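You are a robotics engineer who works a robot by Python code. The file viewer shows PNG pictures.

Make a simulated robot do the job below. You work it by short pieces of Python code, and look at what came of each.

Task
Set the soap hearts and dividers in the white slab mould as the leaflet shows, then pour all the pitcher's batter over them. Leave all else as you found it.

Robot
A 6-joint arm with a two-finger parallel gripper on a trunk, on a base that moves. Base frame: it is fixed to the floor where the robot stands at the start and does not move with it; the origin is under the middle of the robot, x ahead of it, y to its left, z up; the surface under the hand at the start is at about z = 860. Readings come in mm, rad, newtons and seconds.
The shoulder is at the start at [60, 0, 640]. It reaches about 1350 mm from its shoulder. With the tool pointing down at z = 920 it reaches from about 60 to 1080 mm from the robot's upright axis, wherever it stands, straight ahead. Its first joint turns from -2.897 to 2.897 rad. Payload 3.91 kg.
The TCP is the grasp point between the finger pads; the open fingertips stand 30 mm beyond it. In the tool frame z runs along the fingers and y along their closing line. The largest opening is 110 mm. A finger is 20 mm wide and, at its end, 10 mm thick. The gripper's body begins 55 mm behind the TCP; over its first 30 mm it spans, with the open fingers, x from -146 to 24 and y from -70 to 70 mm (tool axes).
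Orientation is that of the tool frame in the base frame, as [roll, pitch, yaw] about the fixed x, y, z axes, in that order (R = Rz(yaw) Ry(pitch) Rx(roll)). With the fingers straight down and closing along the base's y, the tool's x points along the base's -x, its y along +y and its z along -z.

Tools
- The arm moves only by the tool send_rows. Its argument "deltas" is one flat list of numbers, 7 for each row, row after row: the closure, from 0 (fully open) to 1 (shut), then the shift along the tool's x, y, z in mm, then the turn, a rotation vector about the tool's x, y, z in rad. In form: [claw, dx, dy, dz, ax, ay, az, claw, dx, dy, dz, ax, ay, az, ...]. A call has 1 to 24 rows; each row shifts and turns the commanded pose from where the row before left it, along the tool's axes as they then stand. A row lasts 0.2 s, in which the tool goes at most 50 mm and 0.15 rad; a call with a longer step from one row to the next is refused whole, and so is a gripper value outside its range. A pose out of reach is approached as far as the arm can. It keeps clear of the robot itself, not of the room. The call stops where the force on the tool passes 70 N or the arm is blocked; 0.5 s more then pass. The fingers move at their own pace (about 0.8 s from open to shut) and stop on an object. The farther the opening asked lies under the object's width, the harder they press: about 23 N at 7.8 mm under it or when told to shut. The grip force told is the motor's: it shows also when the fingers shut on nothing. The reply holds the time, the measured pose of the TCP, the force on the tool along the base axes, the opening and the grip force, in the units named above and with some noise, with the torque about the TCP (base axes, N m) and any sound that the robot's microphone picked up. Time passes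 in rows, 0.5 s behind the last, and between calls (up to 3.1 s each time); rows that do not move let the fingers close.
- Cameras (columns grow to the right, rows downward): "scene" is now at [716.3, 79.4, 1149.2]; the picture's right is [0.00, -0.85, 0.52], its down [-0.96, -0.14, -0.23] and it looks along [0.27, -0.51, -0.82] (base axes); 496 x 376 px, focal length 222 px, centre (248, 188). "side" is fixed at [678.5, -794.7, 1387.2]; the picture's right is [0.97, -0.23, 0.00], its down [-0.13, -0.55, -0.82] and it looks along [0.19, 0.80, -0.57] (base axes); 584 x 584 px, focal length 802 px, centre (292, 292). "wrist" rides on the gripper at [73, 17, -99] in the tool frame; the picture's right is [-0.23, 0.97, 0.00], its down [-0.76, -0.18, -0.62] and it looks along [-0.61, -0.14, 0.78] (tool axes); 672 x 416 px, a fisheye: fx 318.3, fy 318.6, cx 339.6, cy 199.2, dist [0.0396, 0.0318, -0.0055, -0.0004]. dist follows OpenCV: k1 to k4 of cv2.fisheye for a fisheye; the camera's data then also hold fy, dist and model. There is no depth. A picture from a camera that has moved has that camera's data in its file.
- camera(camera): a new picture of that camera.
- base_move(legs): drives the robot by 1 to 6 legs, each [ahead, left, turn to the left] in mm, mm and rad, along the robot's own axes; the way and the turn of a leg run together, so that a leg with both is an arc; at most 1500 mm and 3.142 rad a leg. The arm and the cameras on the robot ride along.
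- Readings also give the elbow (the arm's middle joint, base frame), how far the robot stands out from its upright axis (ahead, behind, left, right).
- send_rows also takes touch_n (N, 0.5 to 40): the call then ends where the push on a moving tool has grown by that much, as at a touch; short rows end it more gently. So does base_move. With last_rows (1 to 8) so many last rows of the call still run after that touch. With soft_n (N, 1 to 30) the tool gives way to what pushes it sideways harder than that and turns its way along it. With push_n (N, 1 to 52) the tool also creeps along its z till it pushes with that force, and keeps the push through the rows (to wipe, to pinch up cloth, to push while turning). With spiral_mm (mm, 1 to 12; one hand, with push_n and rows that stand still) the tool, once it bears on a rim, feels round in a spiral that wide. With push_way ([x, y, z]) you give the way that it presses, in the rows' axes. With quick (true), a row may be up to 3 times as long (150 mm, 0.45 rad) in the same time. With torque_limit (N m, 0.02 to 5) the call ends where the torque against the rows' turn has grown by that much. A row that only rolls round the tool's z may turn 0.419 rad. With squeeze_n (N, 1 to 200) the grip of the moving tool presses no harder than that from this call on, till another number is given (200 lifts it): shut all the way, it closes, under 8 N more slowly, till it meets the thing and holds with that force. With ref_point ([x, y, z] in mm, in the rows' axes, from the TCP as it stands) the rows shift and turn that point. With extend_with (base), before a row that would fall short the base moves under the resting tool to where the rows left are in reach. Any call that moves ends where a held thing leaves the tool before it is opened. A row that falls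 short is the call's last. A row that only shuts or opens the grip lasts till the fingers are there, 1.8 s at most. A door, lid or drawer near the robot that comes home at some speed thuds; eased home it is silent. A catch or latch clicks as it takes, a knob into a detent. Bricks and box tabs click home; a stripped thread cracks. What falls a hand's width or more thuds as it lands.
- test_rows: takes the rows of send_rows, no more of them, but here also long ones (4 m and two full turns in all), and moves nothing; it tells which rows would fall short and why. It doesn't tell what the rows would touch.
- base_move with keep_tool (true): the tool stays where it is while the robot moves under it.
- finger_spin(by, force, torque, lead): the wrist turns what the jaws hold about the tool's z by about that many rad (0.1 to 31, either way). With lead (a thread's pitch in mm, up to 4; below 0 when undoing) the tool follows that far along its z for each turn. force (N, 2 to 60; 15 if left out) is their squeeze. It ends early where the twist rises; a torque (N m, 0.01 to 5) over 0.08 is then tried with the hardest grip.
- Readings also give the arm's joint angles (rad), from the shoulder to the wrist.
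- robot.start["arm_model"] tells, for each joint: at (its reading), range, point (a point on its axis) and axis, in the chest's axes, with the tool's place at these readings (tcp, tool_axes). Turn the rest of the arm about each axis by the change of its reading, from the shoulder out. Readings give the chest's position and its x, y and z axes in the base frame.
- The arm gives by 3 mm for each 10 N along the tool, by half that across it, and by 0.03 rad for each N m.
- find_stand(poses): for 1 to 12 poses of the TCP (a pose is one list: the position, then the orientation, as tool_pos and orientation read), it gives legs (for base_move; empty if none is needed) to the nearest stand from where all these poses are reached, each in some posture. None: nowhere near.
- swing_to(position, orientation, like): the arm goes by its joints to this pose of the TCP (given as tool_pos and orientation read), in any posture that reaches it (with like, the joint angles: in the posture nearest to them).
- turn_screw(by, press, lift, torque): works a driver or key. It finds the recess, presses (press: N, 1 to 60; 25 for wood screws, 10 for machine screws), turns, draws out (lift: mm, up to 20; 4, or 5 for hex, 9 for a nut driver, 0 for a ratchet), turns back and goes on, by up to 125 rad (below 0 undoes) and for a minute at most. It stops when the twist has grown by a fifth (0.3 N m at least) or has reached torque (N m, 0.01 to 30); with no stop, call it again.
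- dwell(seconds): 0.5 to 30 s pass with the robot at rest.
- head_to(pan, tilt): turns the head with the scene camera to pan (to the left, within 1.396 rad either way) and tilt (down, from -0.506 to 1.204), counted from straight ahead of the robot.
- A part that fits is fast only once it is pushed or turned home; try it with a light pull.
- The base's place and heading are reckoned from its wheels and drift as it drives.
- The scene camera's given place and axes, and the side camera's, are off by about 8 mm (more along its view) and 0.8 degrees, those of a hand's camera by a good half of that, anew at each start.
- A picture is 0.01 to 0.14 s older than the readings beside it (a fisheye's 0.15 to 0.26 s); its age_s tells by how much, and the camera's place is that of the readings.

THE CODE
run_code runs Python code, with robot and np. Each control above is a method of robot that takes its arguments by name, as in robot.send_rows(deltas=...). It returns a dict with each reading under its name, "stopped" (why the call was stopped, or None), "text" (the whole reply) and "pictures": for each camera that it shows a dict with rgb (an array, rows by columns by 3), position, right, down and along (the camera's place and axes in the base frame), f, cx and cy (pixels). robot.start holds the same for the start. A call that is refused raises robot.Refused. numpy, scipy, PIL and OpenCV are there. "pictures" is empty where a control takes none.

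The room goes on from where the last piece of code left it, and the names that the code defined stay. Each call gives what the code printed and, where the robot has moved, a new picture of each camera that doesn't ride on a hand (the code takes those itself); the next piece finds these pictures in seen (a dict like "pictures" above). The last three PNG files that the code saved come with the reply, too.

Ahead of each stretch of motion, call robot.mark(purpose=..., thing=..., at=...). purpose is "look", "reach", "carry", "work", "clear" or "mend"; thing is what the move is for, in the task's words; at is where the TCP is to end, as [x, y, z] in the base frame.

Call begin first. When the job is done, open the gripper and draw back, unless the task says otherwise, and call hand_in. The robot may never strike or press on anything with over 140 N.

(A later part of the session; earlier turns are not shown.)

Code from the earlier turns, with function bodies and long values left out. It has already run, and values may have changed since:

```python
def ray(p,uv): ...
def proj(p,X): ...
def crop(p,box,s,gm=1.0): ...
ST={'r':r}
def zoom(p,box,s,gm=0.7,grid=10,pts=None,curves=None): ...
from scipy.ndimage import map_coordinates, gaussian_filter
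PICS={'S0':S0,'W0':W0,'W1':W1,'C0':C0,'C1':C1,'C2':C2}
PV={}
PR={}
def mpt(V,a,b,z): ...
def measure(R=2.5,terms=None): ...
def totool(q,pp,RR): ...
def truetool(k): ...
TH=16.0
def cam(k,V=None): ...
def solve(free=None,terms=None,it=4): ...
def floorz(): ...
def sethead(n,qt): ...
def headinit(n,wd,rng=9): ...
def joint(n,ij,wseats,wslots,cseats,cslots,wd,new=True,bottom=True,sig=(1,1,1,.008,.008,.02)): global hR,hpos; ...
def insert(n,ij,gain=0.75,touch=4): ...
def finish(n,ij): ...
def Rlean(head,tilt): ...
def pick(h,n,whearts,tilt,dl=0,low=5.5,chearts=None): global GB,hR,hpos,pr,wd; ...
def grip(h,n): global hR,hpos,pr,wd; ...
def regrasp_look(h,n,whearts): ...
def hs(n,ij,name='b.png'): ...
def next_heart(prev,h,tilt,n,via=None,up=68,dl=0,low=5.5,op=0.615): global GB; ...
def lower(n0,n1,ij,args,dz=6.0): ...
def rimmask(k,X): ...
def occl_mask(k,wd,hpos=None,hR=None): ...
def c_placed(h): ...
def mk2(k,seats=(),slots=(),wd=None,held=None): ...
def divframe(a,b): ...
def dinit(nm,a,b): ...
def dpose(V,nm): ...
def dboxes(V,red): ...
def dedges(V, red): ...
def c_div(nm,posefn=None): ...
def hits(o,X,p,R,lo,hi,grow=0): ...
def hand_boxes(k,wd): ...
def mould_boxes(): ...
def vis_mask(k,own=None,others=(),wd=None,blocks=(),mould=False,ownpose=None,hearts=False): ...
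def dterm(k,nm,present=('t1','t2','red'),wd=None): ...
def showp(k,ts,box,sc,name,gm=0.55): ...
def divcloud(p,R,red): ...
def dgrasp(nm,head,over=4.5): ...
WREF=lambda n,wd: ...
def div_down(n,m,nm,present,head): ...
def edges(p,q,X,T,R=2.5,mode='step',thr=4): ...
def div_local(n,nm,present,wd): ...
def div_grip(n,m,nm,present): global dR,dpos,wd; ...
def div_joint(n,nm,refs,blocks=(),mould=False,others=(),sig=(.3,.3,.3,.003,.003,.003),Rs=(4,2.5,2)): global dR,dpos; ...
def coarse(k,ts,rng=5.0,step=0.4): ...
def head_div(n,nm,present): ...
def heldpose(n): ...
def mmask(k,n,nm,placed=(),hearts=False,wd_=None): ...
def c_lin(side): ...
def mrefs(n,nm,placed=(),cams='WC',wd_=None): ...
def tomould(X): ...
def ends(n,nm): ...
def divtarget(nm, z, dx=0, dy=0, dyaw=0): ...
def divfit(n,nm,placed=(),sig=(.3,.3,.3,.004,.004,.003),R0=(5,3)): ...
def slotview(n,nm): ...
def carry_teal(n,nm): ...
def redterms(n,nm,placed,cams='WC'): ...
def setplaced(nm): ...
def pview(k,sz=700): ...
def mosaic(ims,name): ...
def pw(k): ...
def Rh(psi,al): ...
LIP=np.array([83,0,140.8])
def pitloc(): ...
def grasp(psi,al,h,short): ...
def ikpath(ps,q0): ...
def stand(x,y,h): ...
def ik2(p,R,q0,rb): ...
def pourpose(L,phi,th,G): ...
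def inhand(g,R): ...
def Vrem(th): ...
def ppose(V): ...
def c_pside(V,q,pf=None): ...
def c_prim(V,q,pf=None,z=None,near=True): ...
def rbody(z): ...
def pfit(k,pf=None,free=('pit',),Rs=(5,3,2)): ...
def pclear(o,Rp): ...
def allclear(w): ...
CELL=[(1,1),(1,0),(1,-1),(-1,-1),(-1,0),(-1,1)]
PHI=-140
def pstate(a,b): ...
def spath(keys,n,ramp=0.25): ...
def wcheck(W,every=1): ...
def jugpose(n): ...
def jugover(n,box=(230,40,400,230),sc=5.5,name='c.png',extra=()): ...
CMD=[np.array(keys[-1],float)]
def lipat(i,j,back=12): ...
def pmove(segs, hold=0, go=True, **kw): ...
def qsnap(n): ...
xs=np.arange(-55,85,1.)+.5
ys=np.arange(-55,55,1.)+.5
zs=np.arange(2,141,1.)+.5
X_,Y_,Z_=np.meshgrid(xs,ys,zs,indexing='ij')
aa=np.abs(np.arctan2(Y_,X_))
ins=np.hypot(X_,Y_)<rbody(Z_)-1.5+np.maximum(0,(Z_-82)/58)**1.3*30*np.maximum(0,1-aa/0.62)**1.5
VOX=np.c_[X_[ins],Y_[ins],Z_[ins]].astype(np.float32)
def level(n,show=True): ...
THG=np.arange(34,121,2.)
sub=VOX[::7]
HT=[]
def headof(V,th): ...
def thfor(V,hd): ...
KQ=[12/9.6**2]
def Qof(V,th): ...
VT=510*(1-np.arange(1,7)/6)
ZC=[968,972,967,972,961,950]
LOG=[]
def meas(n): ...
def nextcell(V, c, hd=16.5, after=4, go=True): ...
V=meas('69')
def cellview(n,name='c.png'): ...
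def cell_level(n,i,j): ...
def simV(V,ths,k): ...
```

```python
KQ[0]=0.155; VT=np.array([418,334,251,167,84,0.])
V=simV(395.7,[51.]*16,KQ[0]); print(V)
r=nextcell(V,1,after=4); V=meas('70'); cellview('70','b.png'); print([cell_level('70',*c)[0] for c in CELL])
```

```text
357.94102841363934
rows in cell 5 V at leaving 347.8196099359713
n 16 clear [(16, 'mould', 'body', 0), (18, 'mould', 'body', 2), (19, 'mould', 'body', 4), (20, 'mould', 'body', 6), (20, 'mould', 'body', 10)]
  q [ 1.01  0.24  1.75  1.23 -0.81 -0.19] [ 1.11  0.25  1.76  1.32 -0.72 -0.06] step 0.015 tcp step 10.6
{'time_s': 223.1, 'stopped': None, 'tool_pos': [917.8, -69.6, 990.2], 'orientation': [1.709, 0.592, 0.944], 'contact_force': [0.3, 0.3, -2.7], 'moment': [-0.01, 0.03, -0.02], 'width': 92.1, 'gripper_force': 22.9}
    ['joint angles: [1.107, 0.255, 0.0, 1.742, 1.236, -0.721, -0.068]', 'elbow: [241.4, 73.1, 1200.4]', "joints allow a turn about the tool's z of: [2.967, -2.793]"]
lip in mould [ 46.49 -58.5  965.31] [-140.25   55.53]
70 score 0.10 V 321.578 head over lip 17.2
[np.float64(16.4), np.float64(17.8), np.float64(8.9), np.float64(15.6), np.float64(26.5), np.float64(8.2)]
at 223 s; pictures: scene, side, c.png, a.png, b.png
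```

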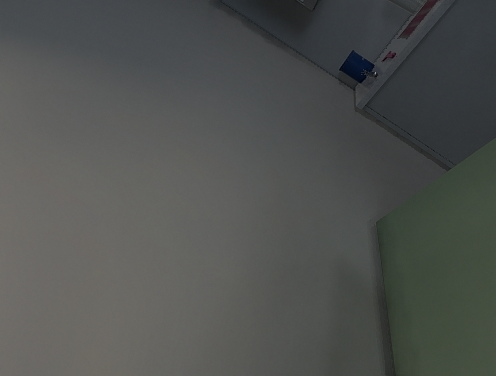

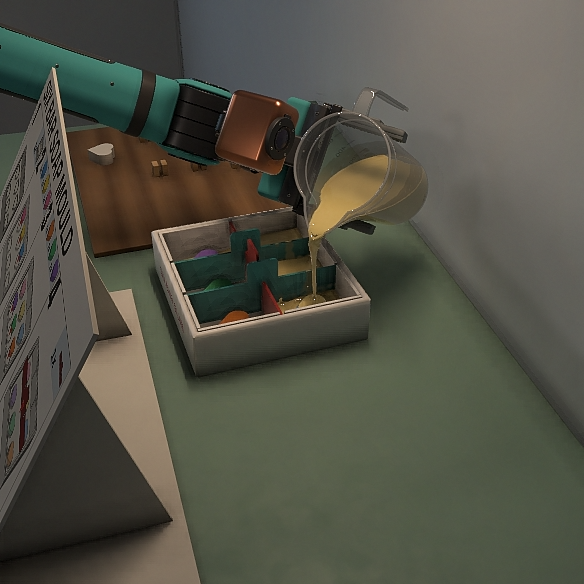

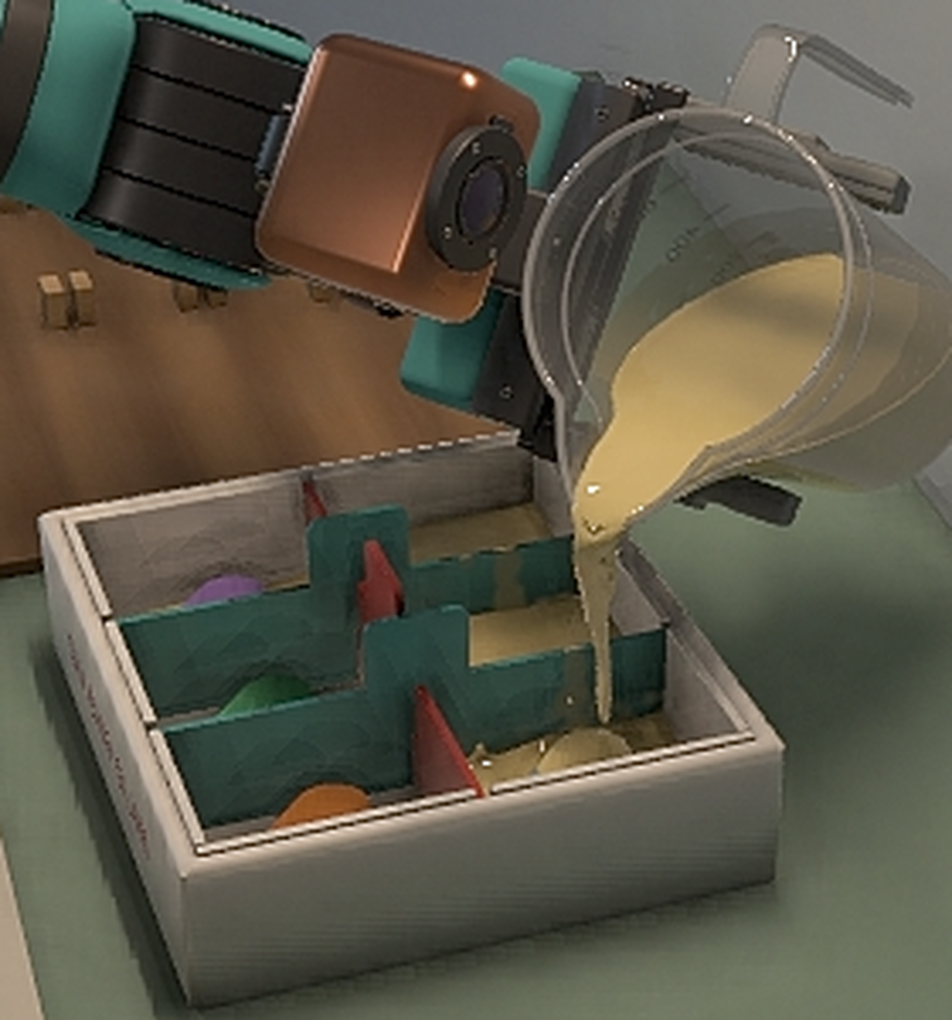

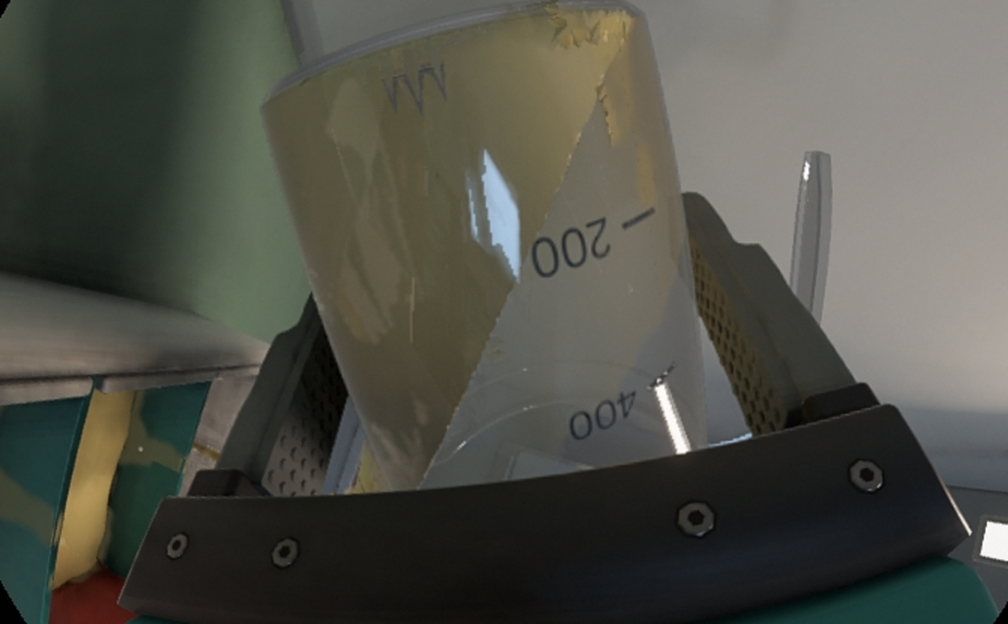

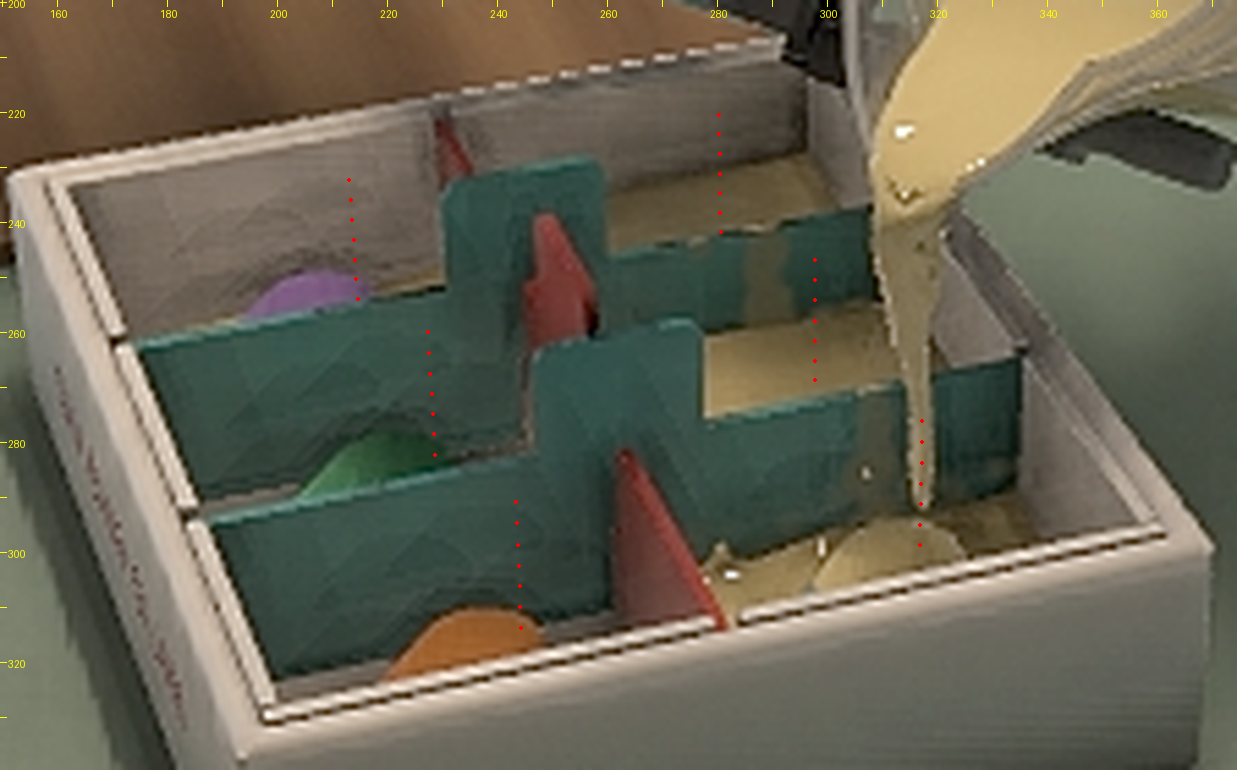

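```python
V=simV(321.6,[55.5]*16,KQ[0]); print(V)
r=nextcell(V,2,after=4); V=meas('71'); cellview('71','b.png'); print([cell_level('71',*c)[0] for c in CELL])
```

```text
272.24267700902453
rows in cell 4 V at leaving 263.57951057045494
n 15 clear [(14, 'red', 'finger', 12), (14, 't1', 'body', 8), (15, 'red', 'finger', 10), (15, 'red', 'finger', 14), (20, 'mould', 'body', 0)]
  q [ 1.11  0.11  1.75  1.17 -0.72 -0.06] [ 1.12  0.25  1.92  1.23 -0.72  0.06] step 0.029 tcp step 13.9
{'time_s': 229.7, 'stopped': None, 'tool_pos': [833.7, -77.0, 1003.8], 'orientation': [1.695, 0.519, 0.944], 'contact_force': [0.0, -0.4, -3.5], 'moment': [-0.01, 0.04, 0.03], 'width': 92.1, 'gripper_force': 22.8}
    ['joint angles: [1.127, 0.115, 0.0, 1.904, 1.178, -0.703, 0.058]', 'elbow: [160.4, 73.4, 1222.9]', "joints allow a turn about the tool's z of: [2.967, -2.967]"]
lip in mould [-35.75 -59.98 969.59] [-139.91   59.69]
71 score 0.11 V 250.723 head over lip 18.6
[np.float64(15.0), np.float64(19.5), np.float64(17.1), np.float64(5.9), np.float64(25.8), np.float64(14.1)]
at 230 s; pictures: scene, side, c.png, a.png, b.png
```

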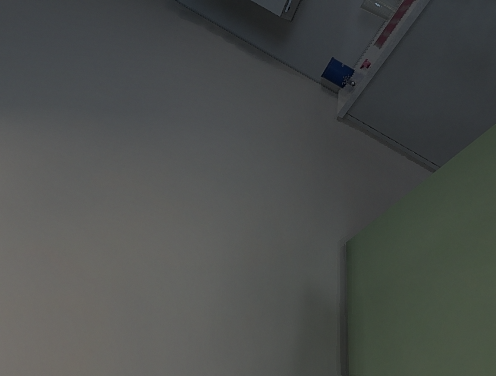

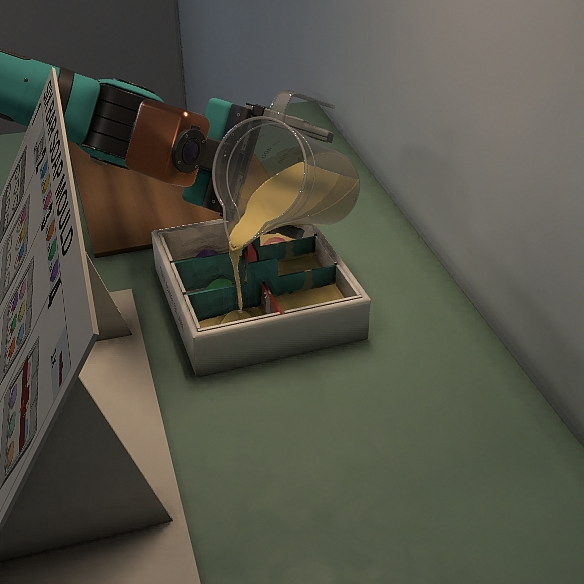

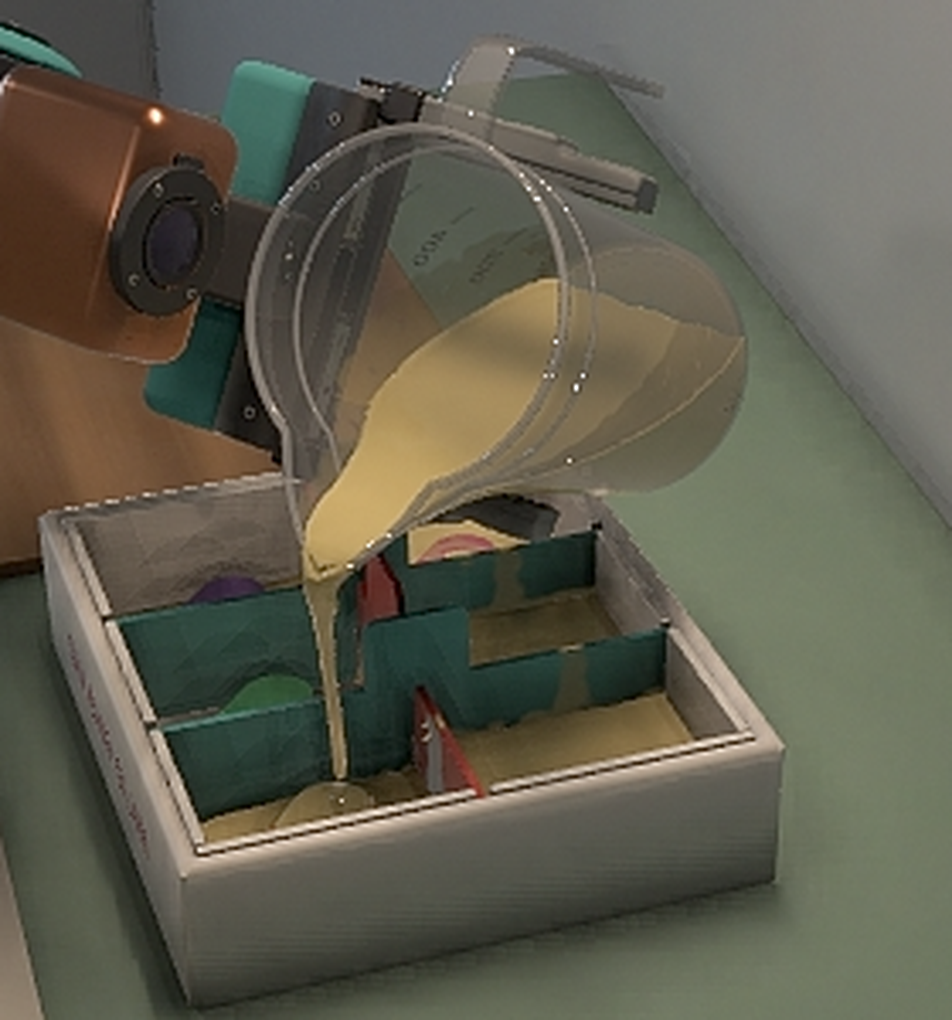

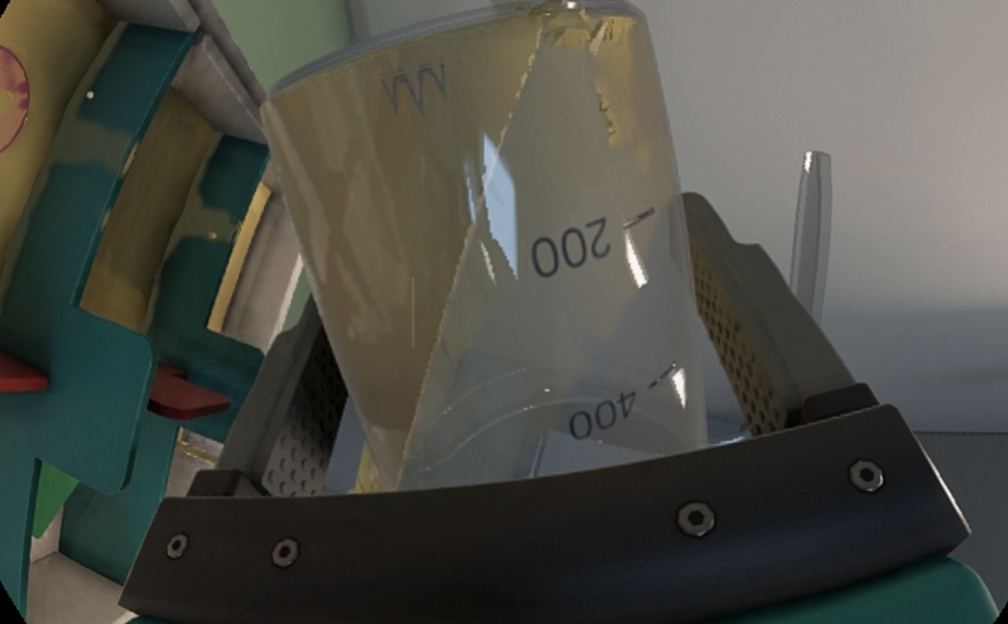

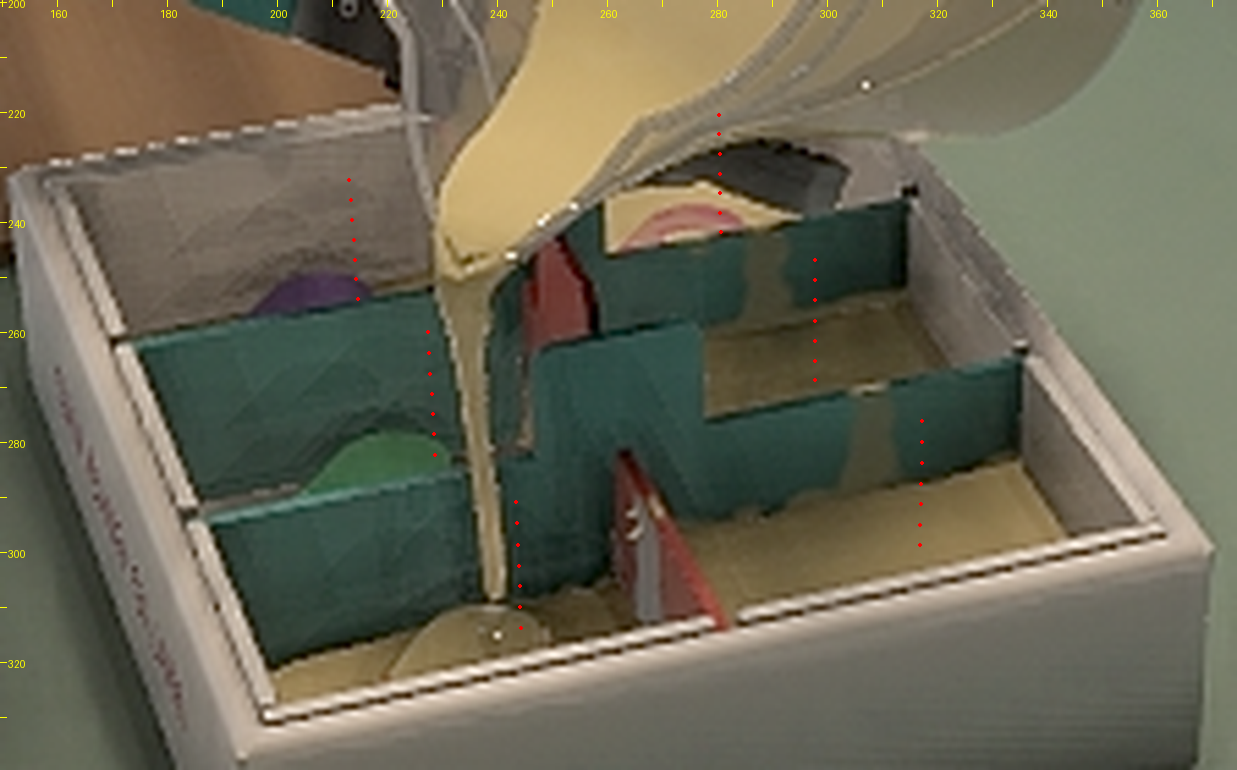

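```python
zz=np.linspace(70,140.8,60); ss=rbody(zz)-1.5+np.maximum(0,(zz-82)/58.8)**1.3*32; HT=[]
for t_ in THG:
    up=np.array([-np.sin(np.radians(t_)),0,np.cos(np.radians(t_))]); HT.append(np.sort(sub@up)-(ss*up[0]+zz*up[2]).max())
print(headof(250.7,59.7),headof(321.6,55.5))
VT=np.array([418,334,274,191,109,45.]); ZC=[968,972,967,968,958,950]
V=simV(250.7,[59.7]*16,KQ[0]); print(V)
r=nextcell(V,3,hd=15,after=4); V=meas('72'); cellview('72','b.png'); print([cell_level('72',*c)[0] for c in CELL])
```

```text
15.124472723916888 16.39667091657084
215.1479963766599
rows in cell 8 V at leaving 201.30356066567575
n 19 clear [(14, 't1', 'finger', 10), (15, 'red', 'finger', 0), (15, 'red', 'finger', 2), (16, 'red', 'finger', 4), (16, 'red', 'finger', 6)]
  q [ 1.03  0.09  1.92  1.15 -0.8   0.06] [ 1.13  0.11  1.94  1.19 -0.71  0.24] step 0.016 tcp step 10.2
{'time_s': 237.3, 'stopped': None, 'tool_pos': [822.0, -19.8, 1007.2], 'orientation': [1.654, 0.35, 0.92], 'contact_force': [0.1, 0.9, -1.8], 'moment': [0.03, 0.03, -0.04], 'width': 91.8, 'gripper_force': 22.1}
    ['joint angles: [1.037, 0.096, 0.0, 1.932, 1.192, -0.791, 0.232]', 'elbow: [147.9, 84.7, 1226.8]', "joints allow a turn about the tool's z of: [2.793, -3.142]"]
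lip in mould [-37.75   4.78 956.79] [-140.16   69.65]
72 score 0.08 V 279.291 head over lip 37.9
[np.float64(14.2), np.float64(16.2), np.float64(17.1), np.float64(16.0), np.float64(13.5), np.float64(4.5)]
at 238 s; pictures: scene, side, c.png, a.png, b.png
```

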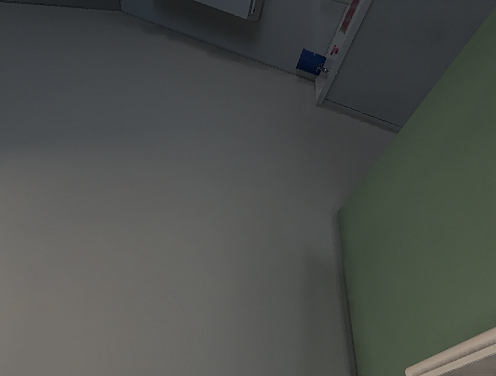

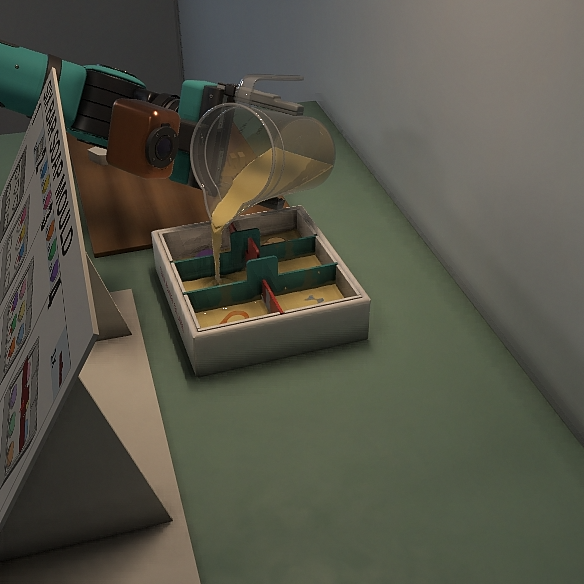

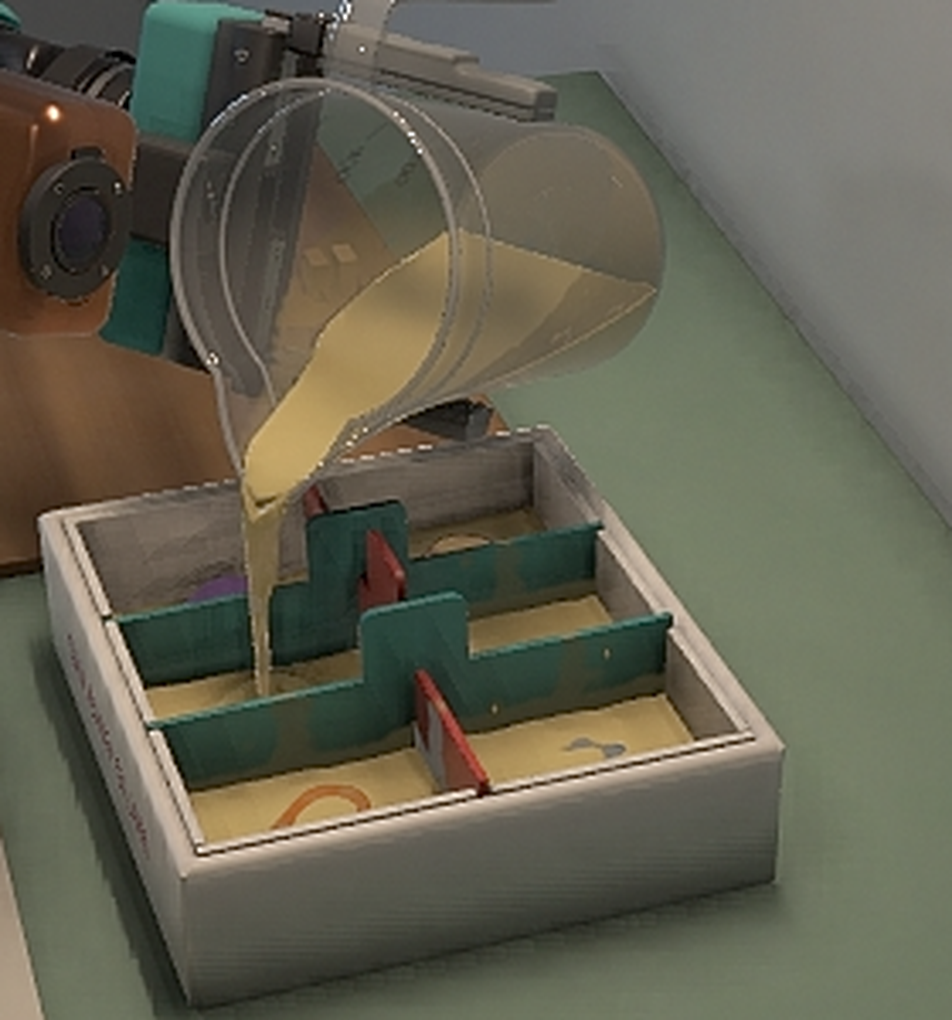

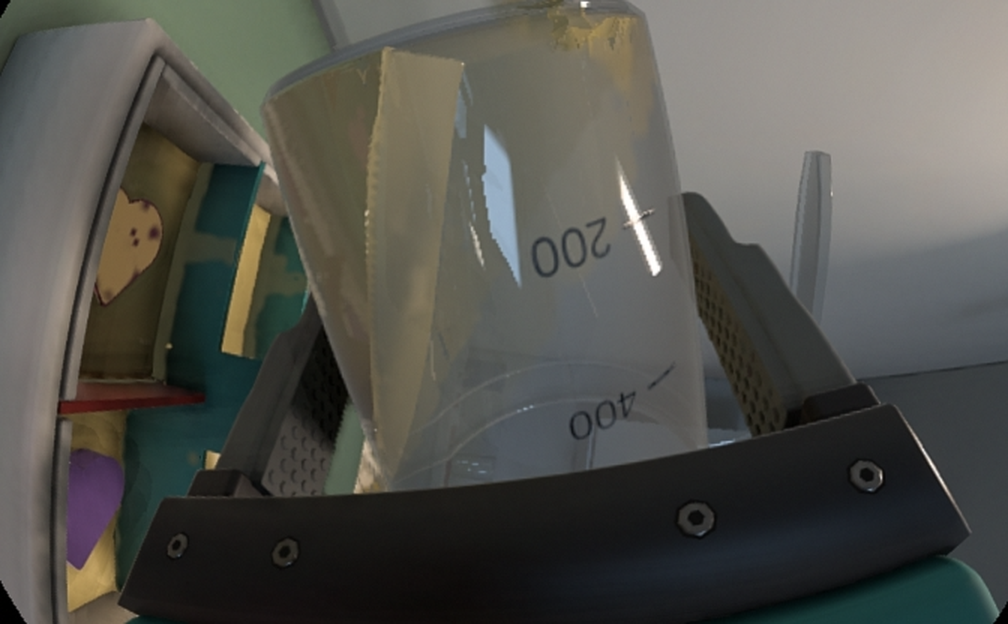

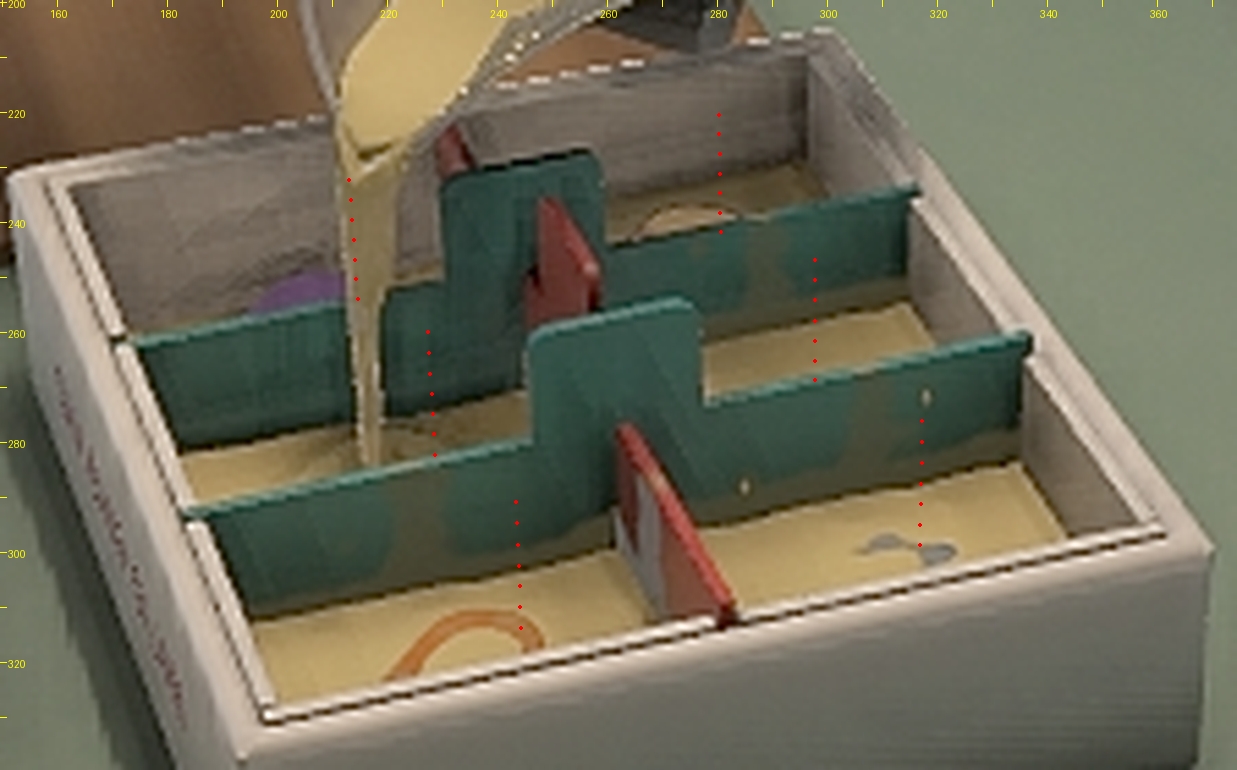

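```python
keepD={nm:PV['D'+nm].copy() for nm in ('red','t1','t2')}
def divstate(n,show=None):
    k='S'+n; ts=[]
    for nm in ('red','t1','t2'):
        PR['D'+nm]=(keepD[nm].copy(),np.array([.7,.7,6,.03,.05,.005]))
        m1=vis_mask(k,nm,[x for x in ('red','t1','t2') if x!=nm],None,(),True,None,True)
        ts.append(dict(pic=k,fn=c_div(nm),deps=['D'+nm],mode='chroma',sd=0.5,mask=lambda m,X,m1=m1:m1(m,X)&(X[:,2]>897),name=nm))
    for R_ in (5,3,2): measure(R_,ts); S=solve(free=['Dred','Dt1','Dt2'],terms=ts,it=3)
    for nm in ('red','t1','t2'):
        p,R=dpose(PV,nm); hl=PV['dshape'][0 if nm=='red' else 1]; print(n,nm,'ends above floor',np.round(R.apply([[hl,0,0],[-hl,0,0]])[:,2]+p[2]-floorz(),1),'lean',np.degrees(PV['D'+nm][3]).round(1))
    if show: showp(k,ts,(150,200,375,340),5.5,show)
for n_ in ('70','71','72'): divstate(n_,'a.png')
for nm in keepD: PV['D'+nm]=keepD[nm].copy()
# finger profile from the wrist picture (face at tool x=+10)
a,b=truetool('W58'); qt=totool(cam('W58'),a,b)
for uv in [(700,190),(728,188),(770,236),(800,241),(852,383),(905,372),(940,415),(852,405)]:
    d=ray(qt,np.array(uv)/1.5)[0]; t_=(10-qt['position'][0])/d[0]; print(uv,np.round(qt['position']+d*t_,1))
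mosaic([crop(PICS['S71'],(200,190,340,320),5,0.7),crop(PICS['S72'],(200,190,340,320),5,0.7)],'b.png')
```

```text
70 red ends above floor [-1.2  2.3] lean -0.4
70 t1 ends above floor [ 0.2 -1.3] lean 1.9
70 t2 ends above floor [-1.  -0.5] lean 0.2
71 red ends above floor [-3.3  1.1] lean -0.5
71 t1 ends above floor [-1.3 -0. ] lean 1.3
71 t2 ends above floor [-0.  -0.8] lean 1.4
72 red ends above floor [0.1 8.5] lean 0.5
72 t1 ends above floor [2.4 0.8] lean 1.5
72 t2 ends above floor [4.1 2.4] lean -0.4
(700, 190) [10.  55.  28.6]
(728, 188) [10.  62.6 27.2]
(770, 236) [10.  62.9  2.1]
(800, 241) [10.  68.7 -1.8]
(852, 383) [ 10.   58.3 -41.6]
(905, 372) [ 10.   68.8 -42.3]
(940, 415) [ 10.   69.6 -51.9]
(852, 405) [ 10.   56.1 -45.7]
at 238 s; pictures: a.png, b.png
```

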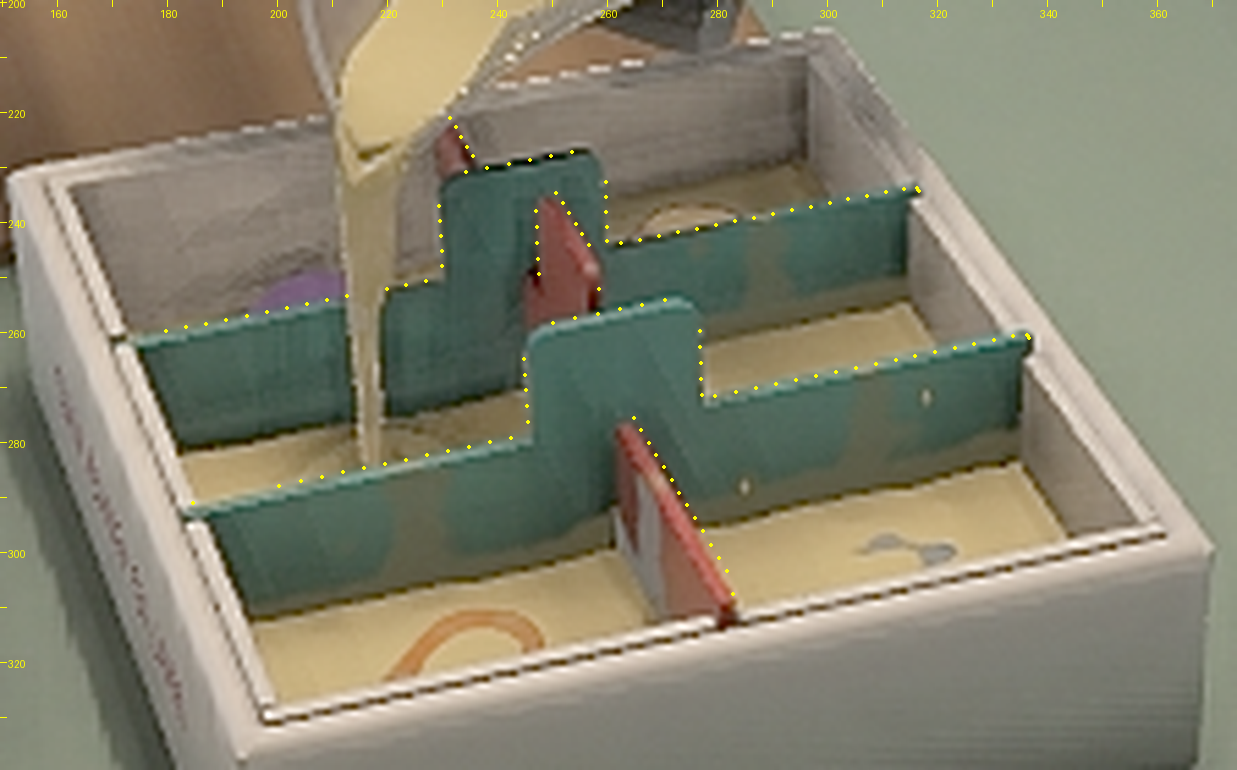

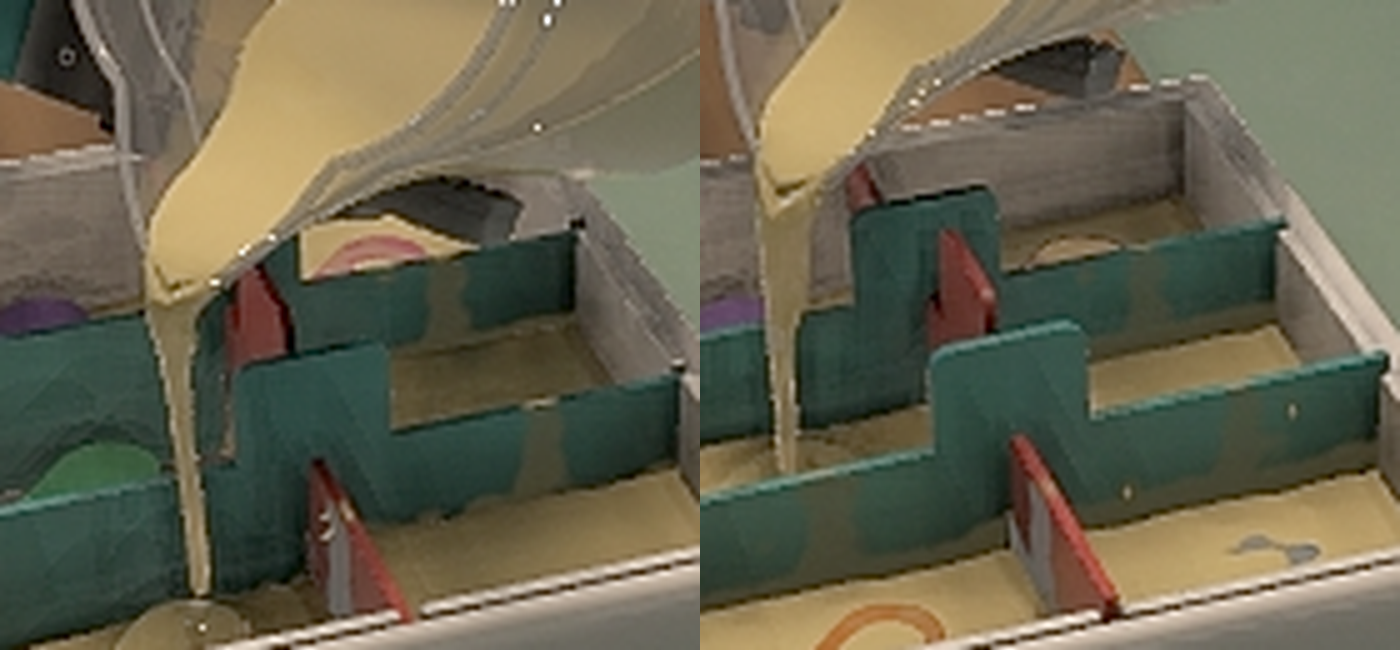

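```python
r=pmove([(5,np.r_[lipat(-1,1,4),957,PHI,71]),(8,np.r_[lipat(-1,1,4),950,PHI,77])]); qsnap('73'); cellview('73','b.png'); print([cell_level('73',*c)[0] for c in CELL]); divstate('73')
```

```text
n 14 clear [(26, 't1', 'finger', 0), (29, 't1', 'jug', 2), (36, 'mould', 'finger', 4), (38, 'mould', 'finger', 6), (39, 'mould', 'finger', 8)]
  q [ 0.93  0.08  1.94  1.19 -0.89  0.22] [ 1.03  0.09  1.96  1.25 -0.8   0.35] step 0.02 tcp step 12.5
{'time_s': 243.6, 'stopped': None, 'tool_pos': [811.7, 38.3, 1011.4], 'orientation': [1.628, 0.227, 0.92], 'contact_force': [0.2, 0.5, -2.0], 'moment': [-0.01, -0.03, -0.02], 'width': 91.3, 'gripper_force': 21.2}
    ['joint angles: [0.942, 0.084, 0.0, 1.946, 1.225, -0.873, 0.34]', 'elbow: [144.3, 90.9, 1228.0]', "joints allow a turn about the tool's z of: [2.618, -3.316]"]
lip in mould [-37.87  67.38 948.25] [-139.79   76.88]
[np.float64(15.5), np.float64(16.2), np.float64(17.2), np.float64(16.9), np.float64(16.8), np.float64(17.0)]
73 red ends above floor [1.3 5.4] lean -0.2
73 t1 ends above floor [-0.8  1.5] lean 1.9
73 t2 ends above floor [ 3.9 -1.3] lean 1.0
at 244 s; pictures: scene, side, c.png, a.png, b.png
```

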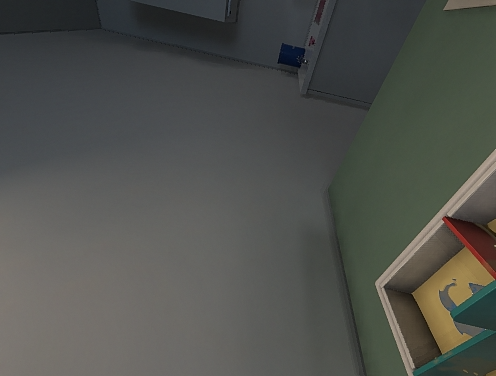

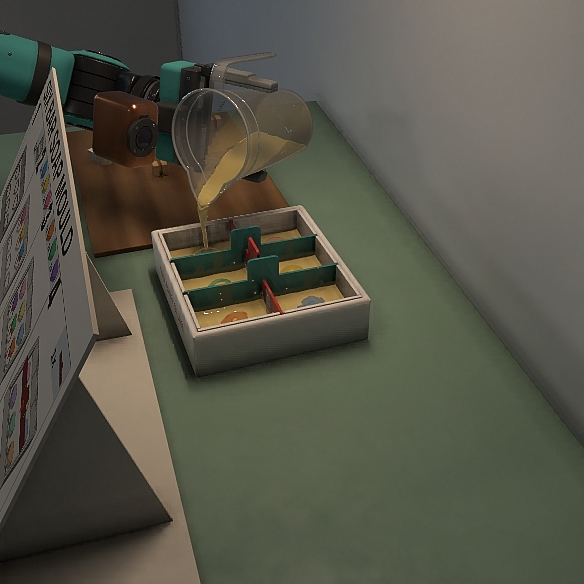

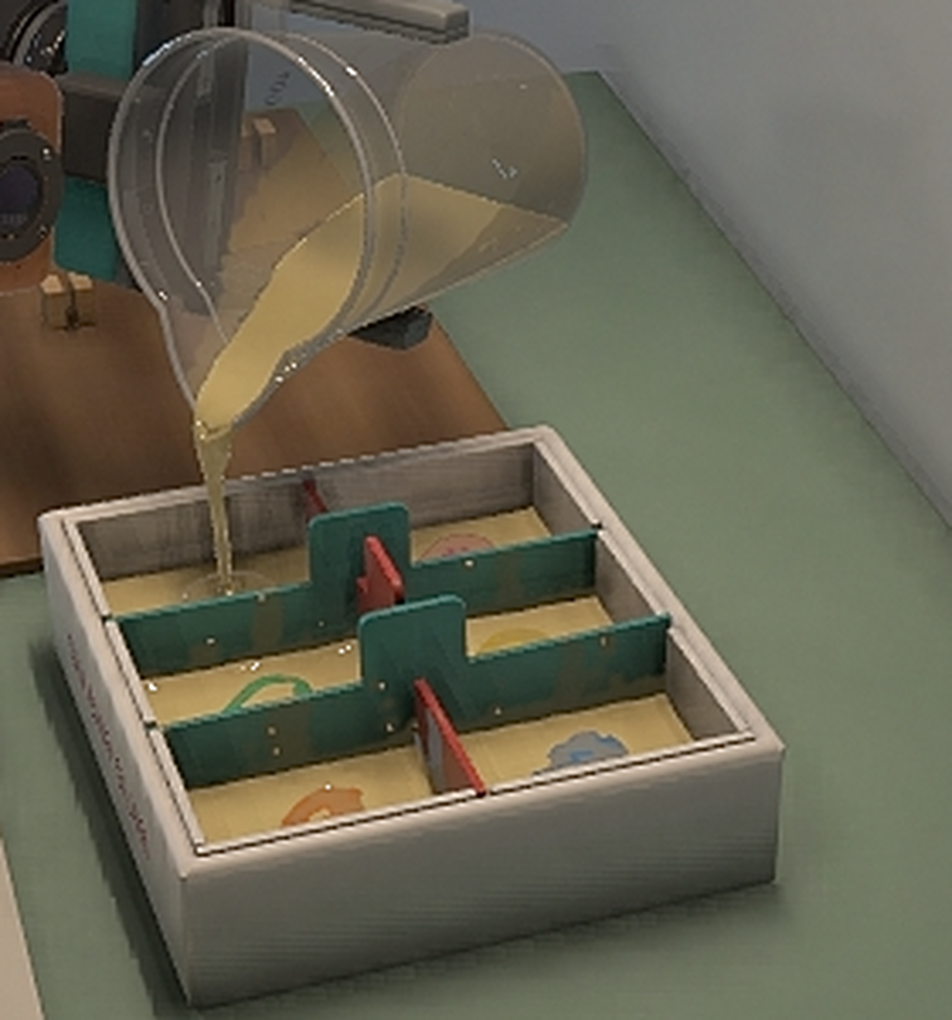

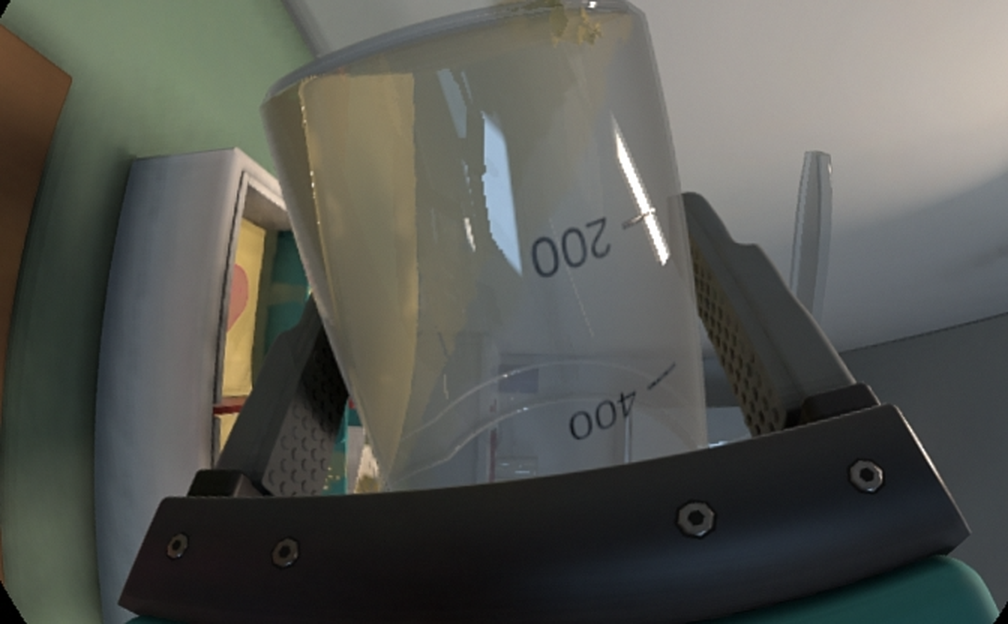

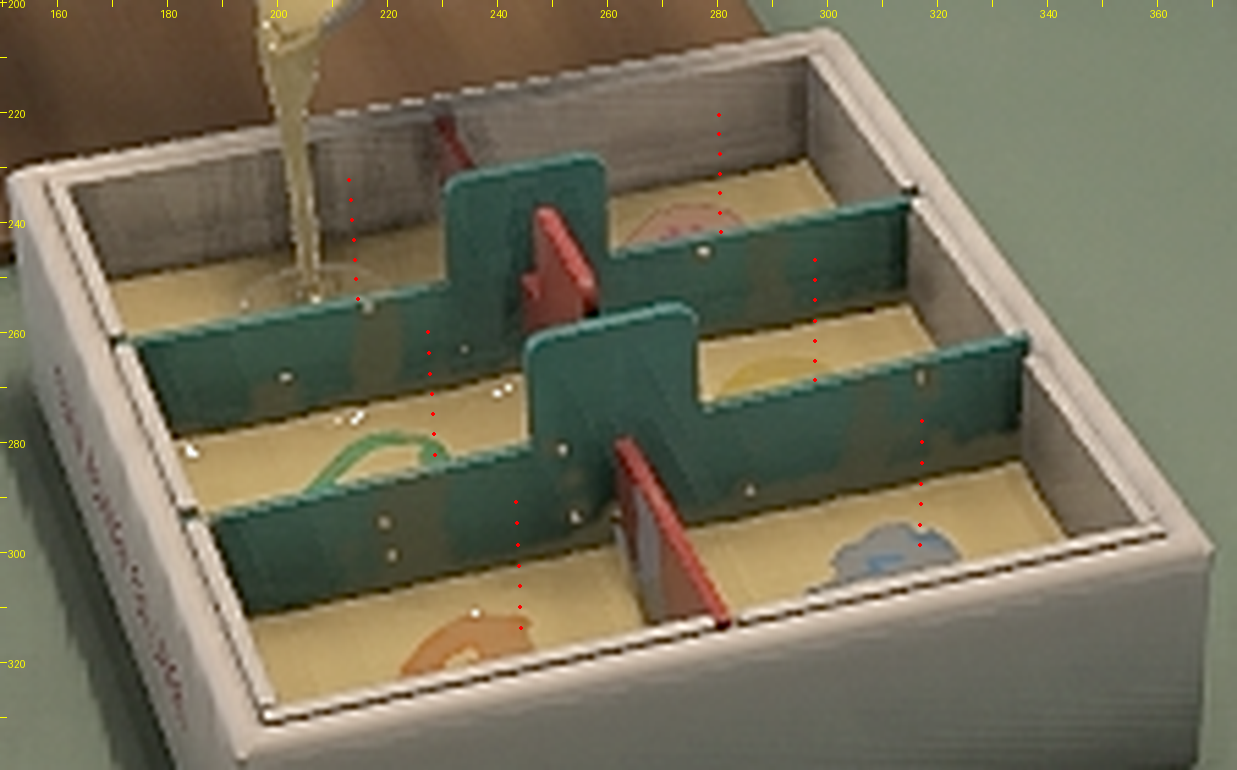

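```python
r=pmove([(6,np.r_[lipat(1,1,4),950,PHI,81]),(16,np.r_[lipat(1,1,3),947,PHI,100])]); qsnap('74'); cellview('74','b.png'); print([cell_level('74',*c)[0] for c in CELL]); divstate('74')
```

```text
n 23 clear [(36, 't1', 'jug', 2), (36, 't1', 'jug', 4), (39, 't1', 'jug', 0), (43, 't1', 'jug', 6), (43, 't1', 'jug', 20)]
  q [ 0.94  0.08  1.8   1.14 -0.89  0.35] [ 0.97  0.2   1.95  1.22 -0.87  0.77] step 0.027 tcp step 13.3
{'time_s': 251.8, 'stopped': None, 'tool_pos': [868.0, 24.6, 1040.1], 'orientation': [1.535, -0.162, 0.914], 'contact_force': [0.0, -0.6, -0.6], 'moment': [0.05, 0.02, 0.04], 'width': 91.5, 'gripper_force': 20.8}
    ['joint angles: [0.976, 0.164, 0.0, 1.827, 1.133, -0.876, 0.763]', 'elbow: [187.8, 94.3, 1216.1]', "joints allow a turn about the tool's z of: [2.269, -3.665]"]
lip in mould [ 43.75  66.82 945.39] [-139.72   99.69]
[np.float64(21.1), np.float64(19.5), np.float64(18.2), np.float64(17.6), np.float64(18.0), np.float64(18.9)]
74 red ends above floor [6.1 2.2] lean -0.5
74 t1 ends above floor [2.2 0.2] lean 1.8
74 t2 ends above floor [-0.7  4.2] lean 0.1
at 252 s; pictures: scene, side, c.png, a.png, b.png
```

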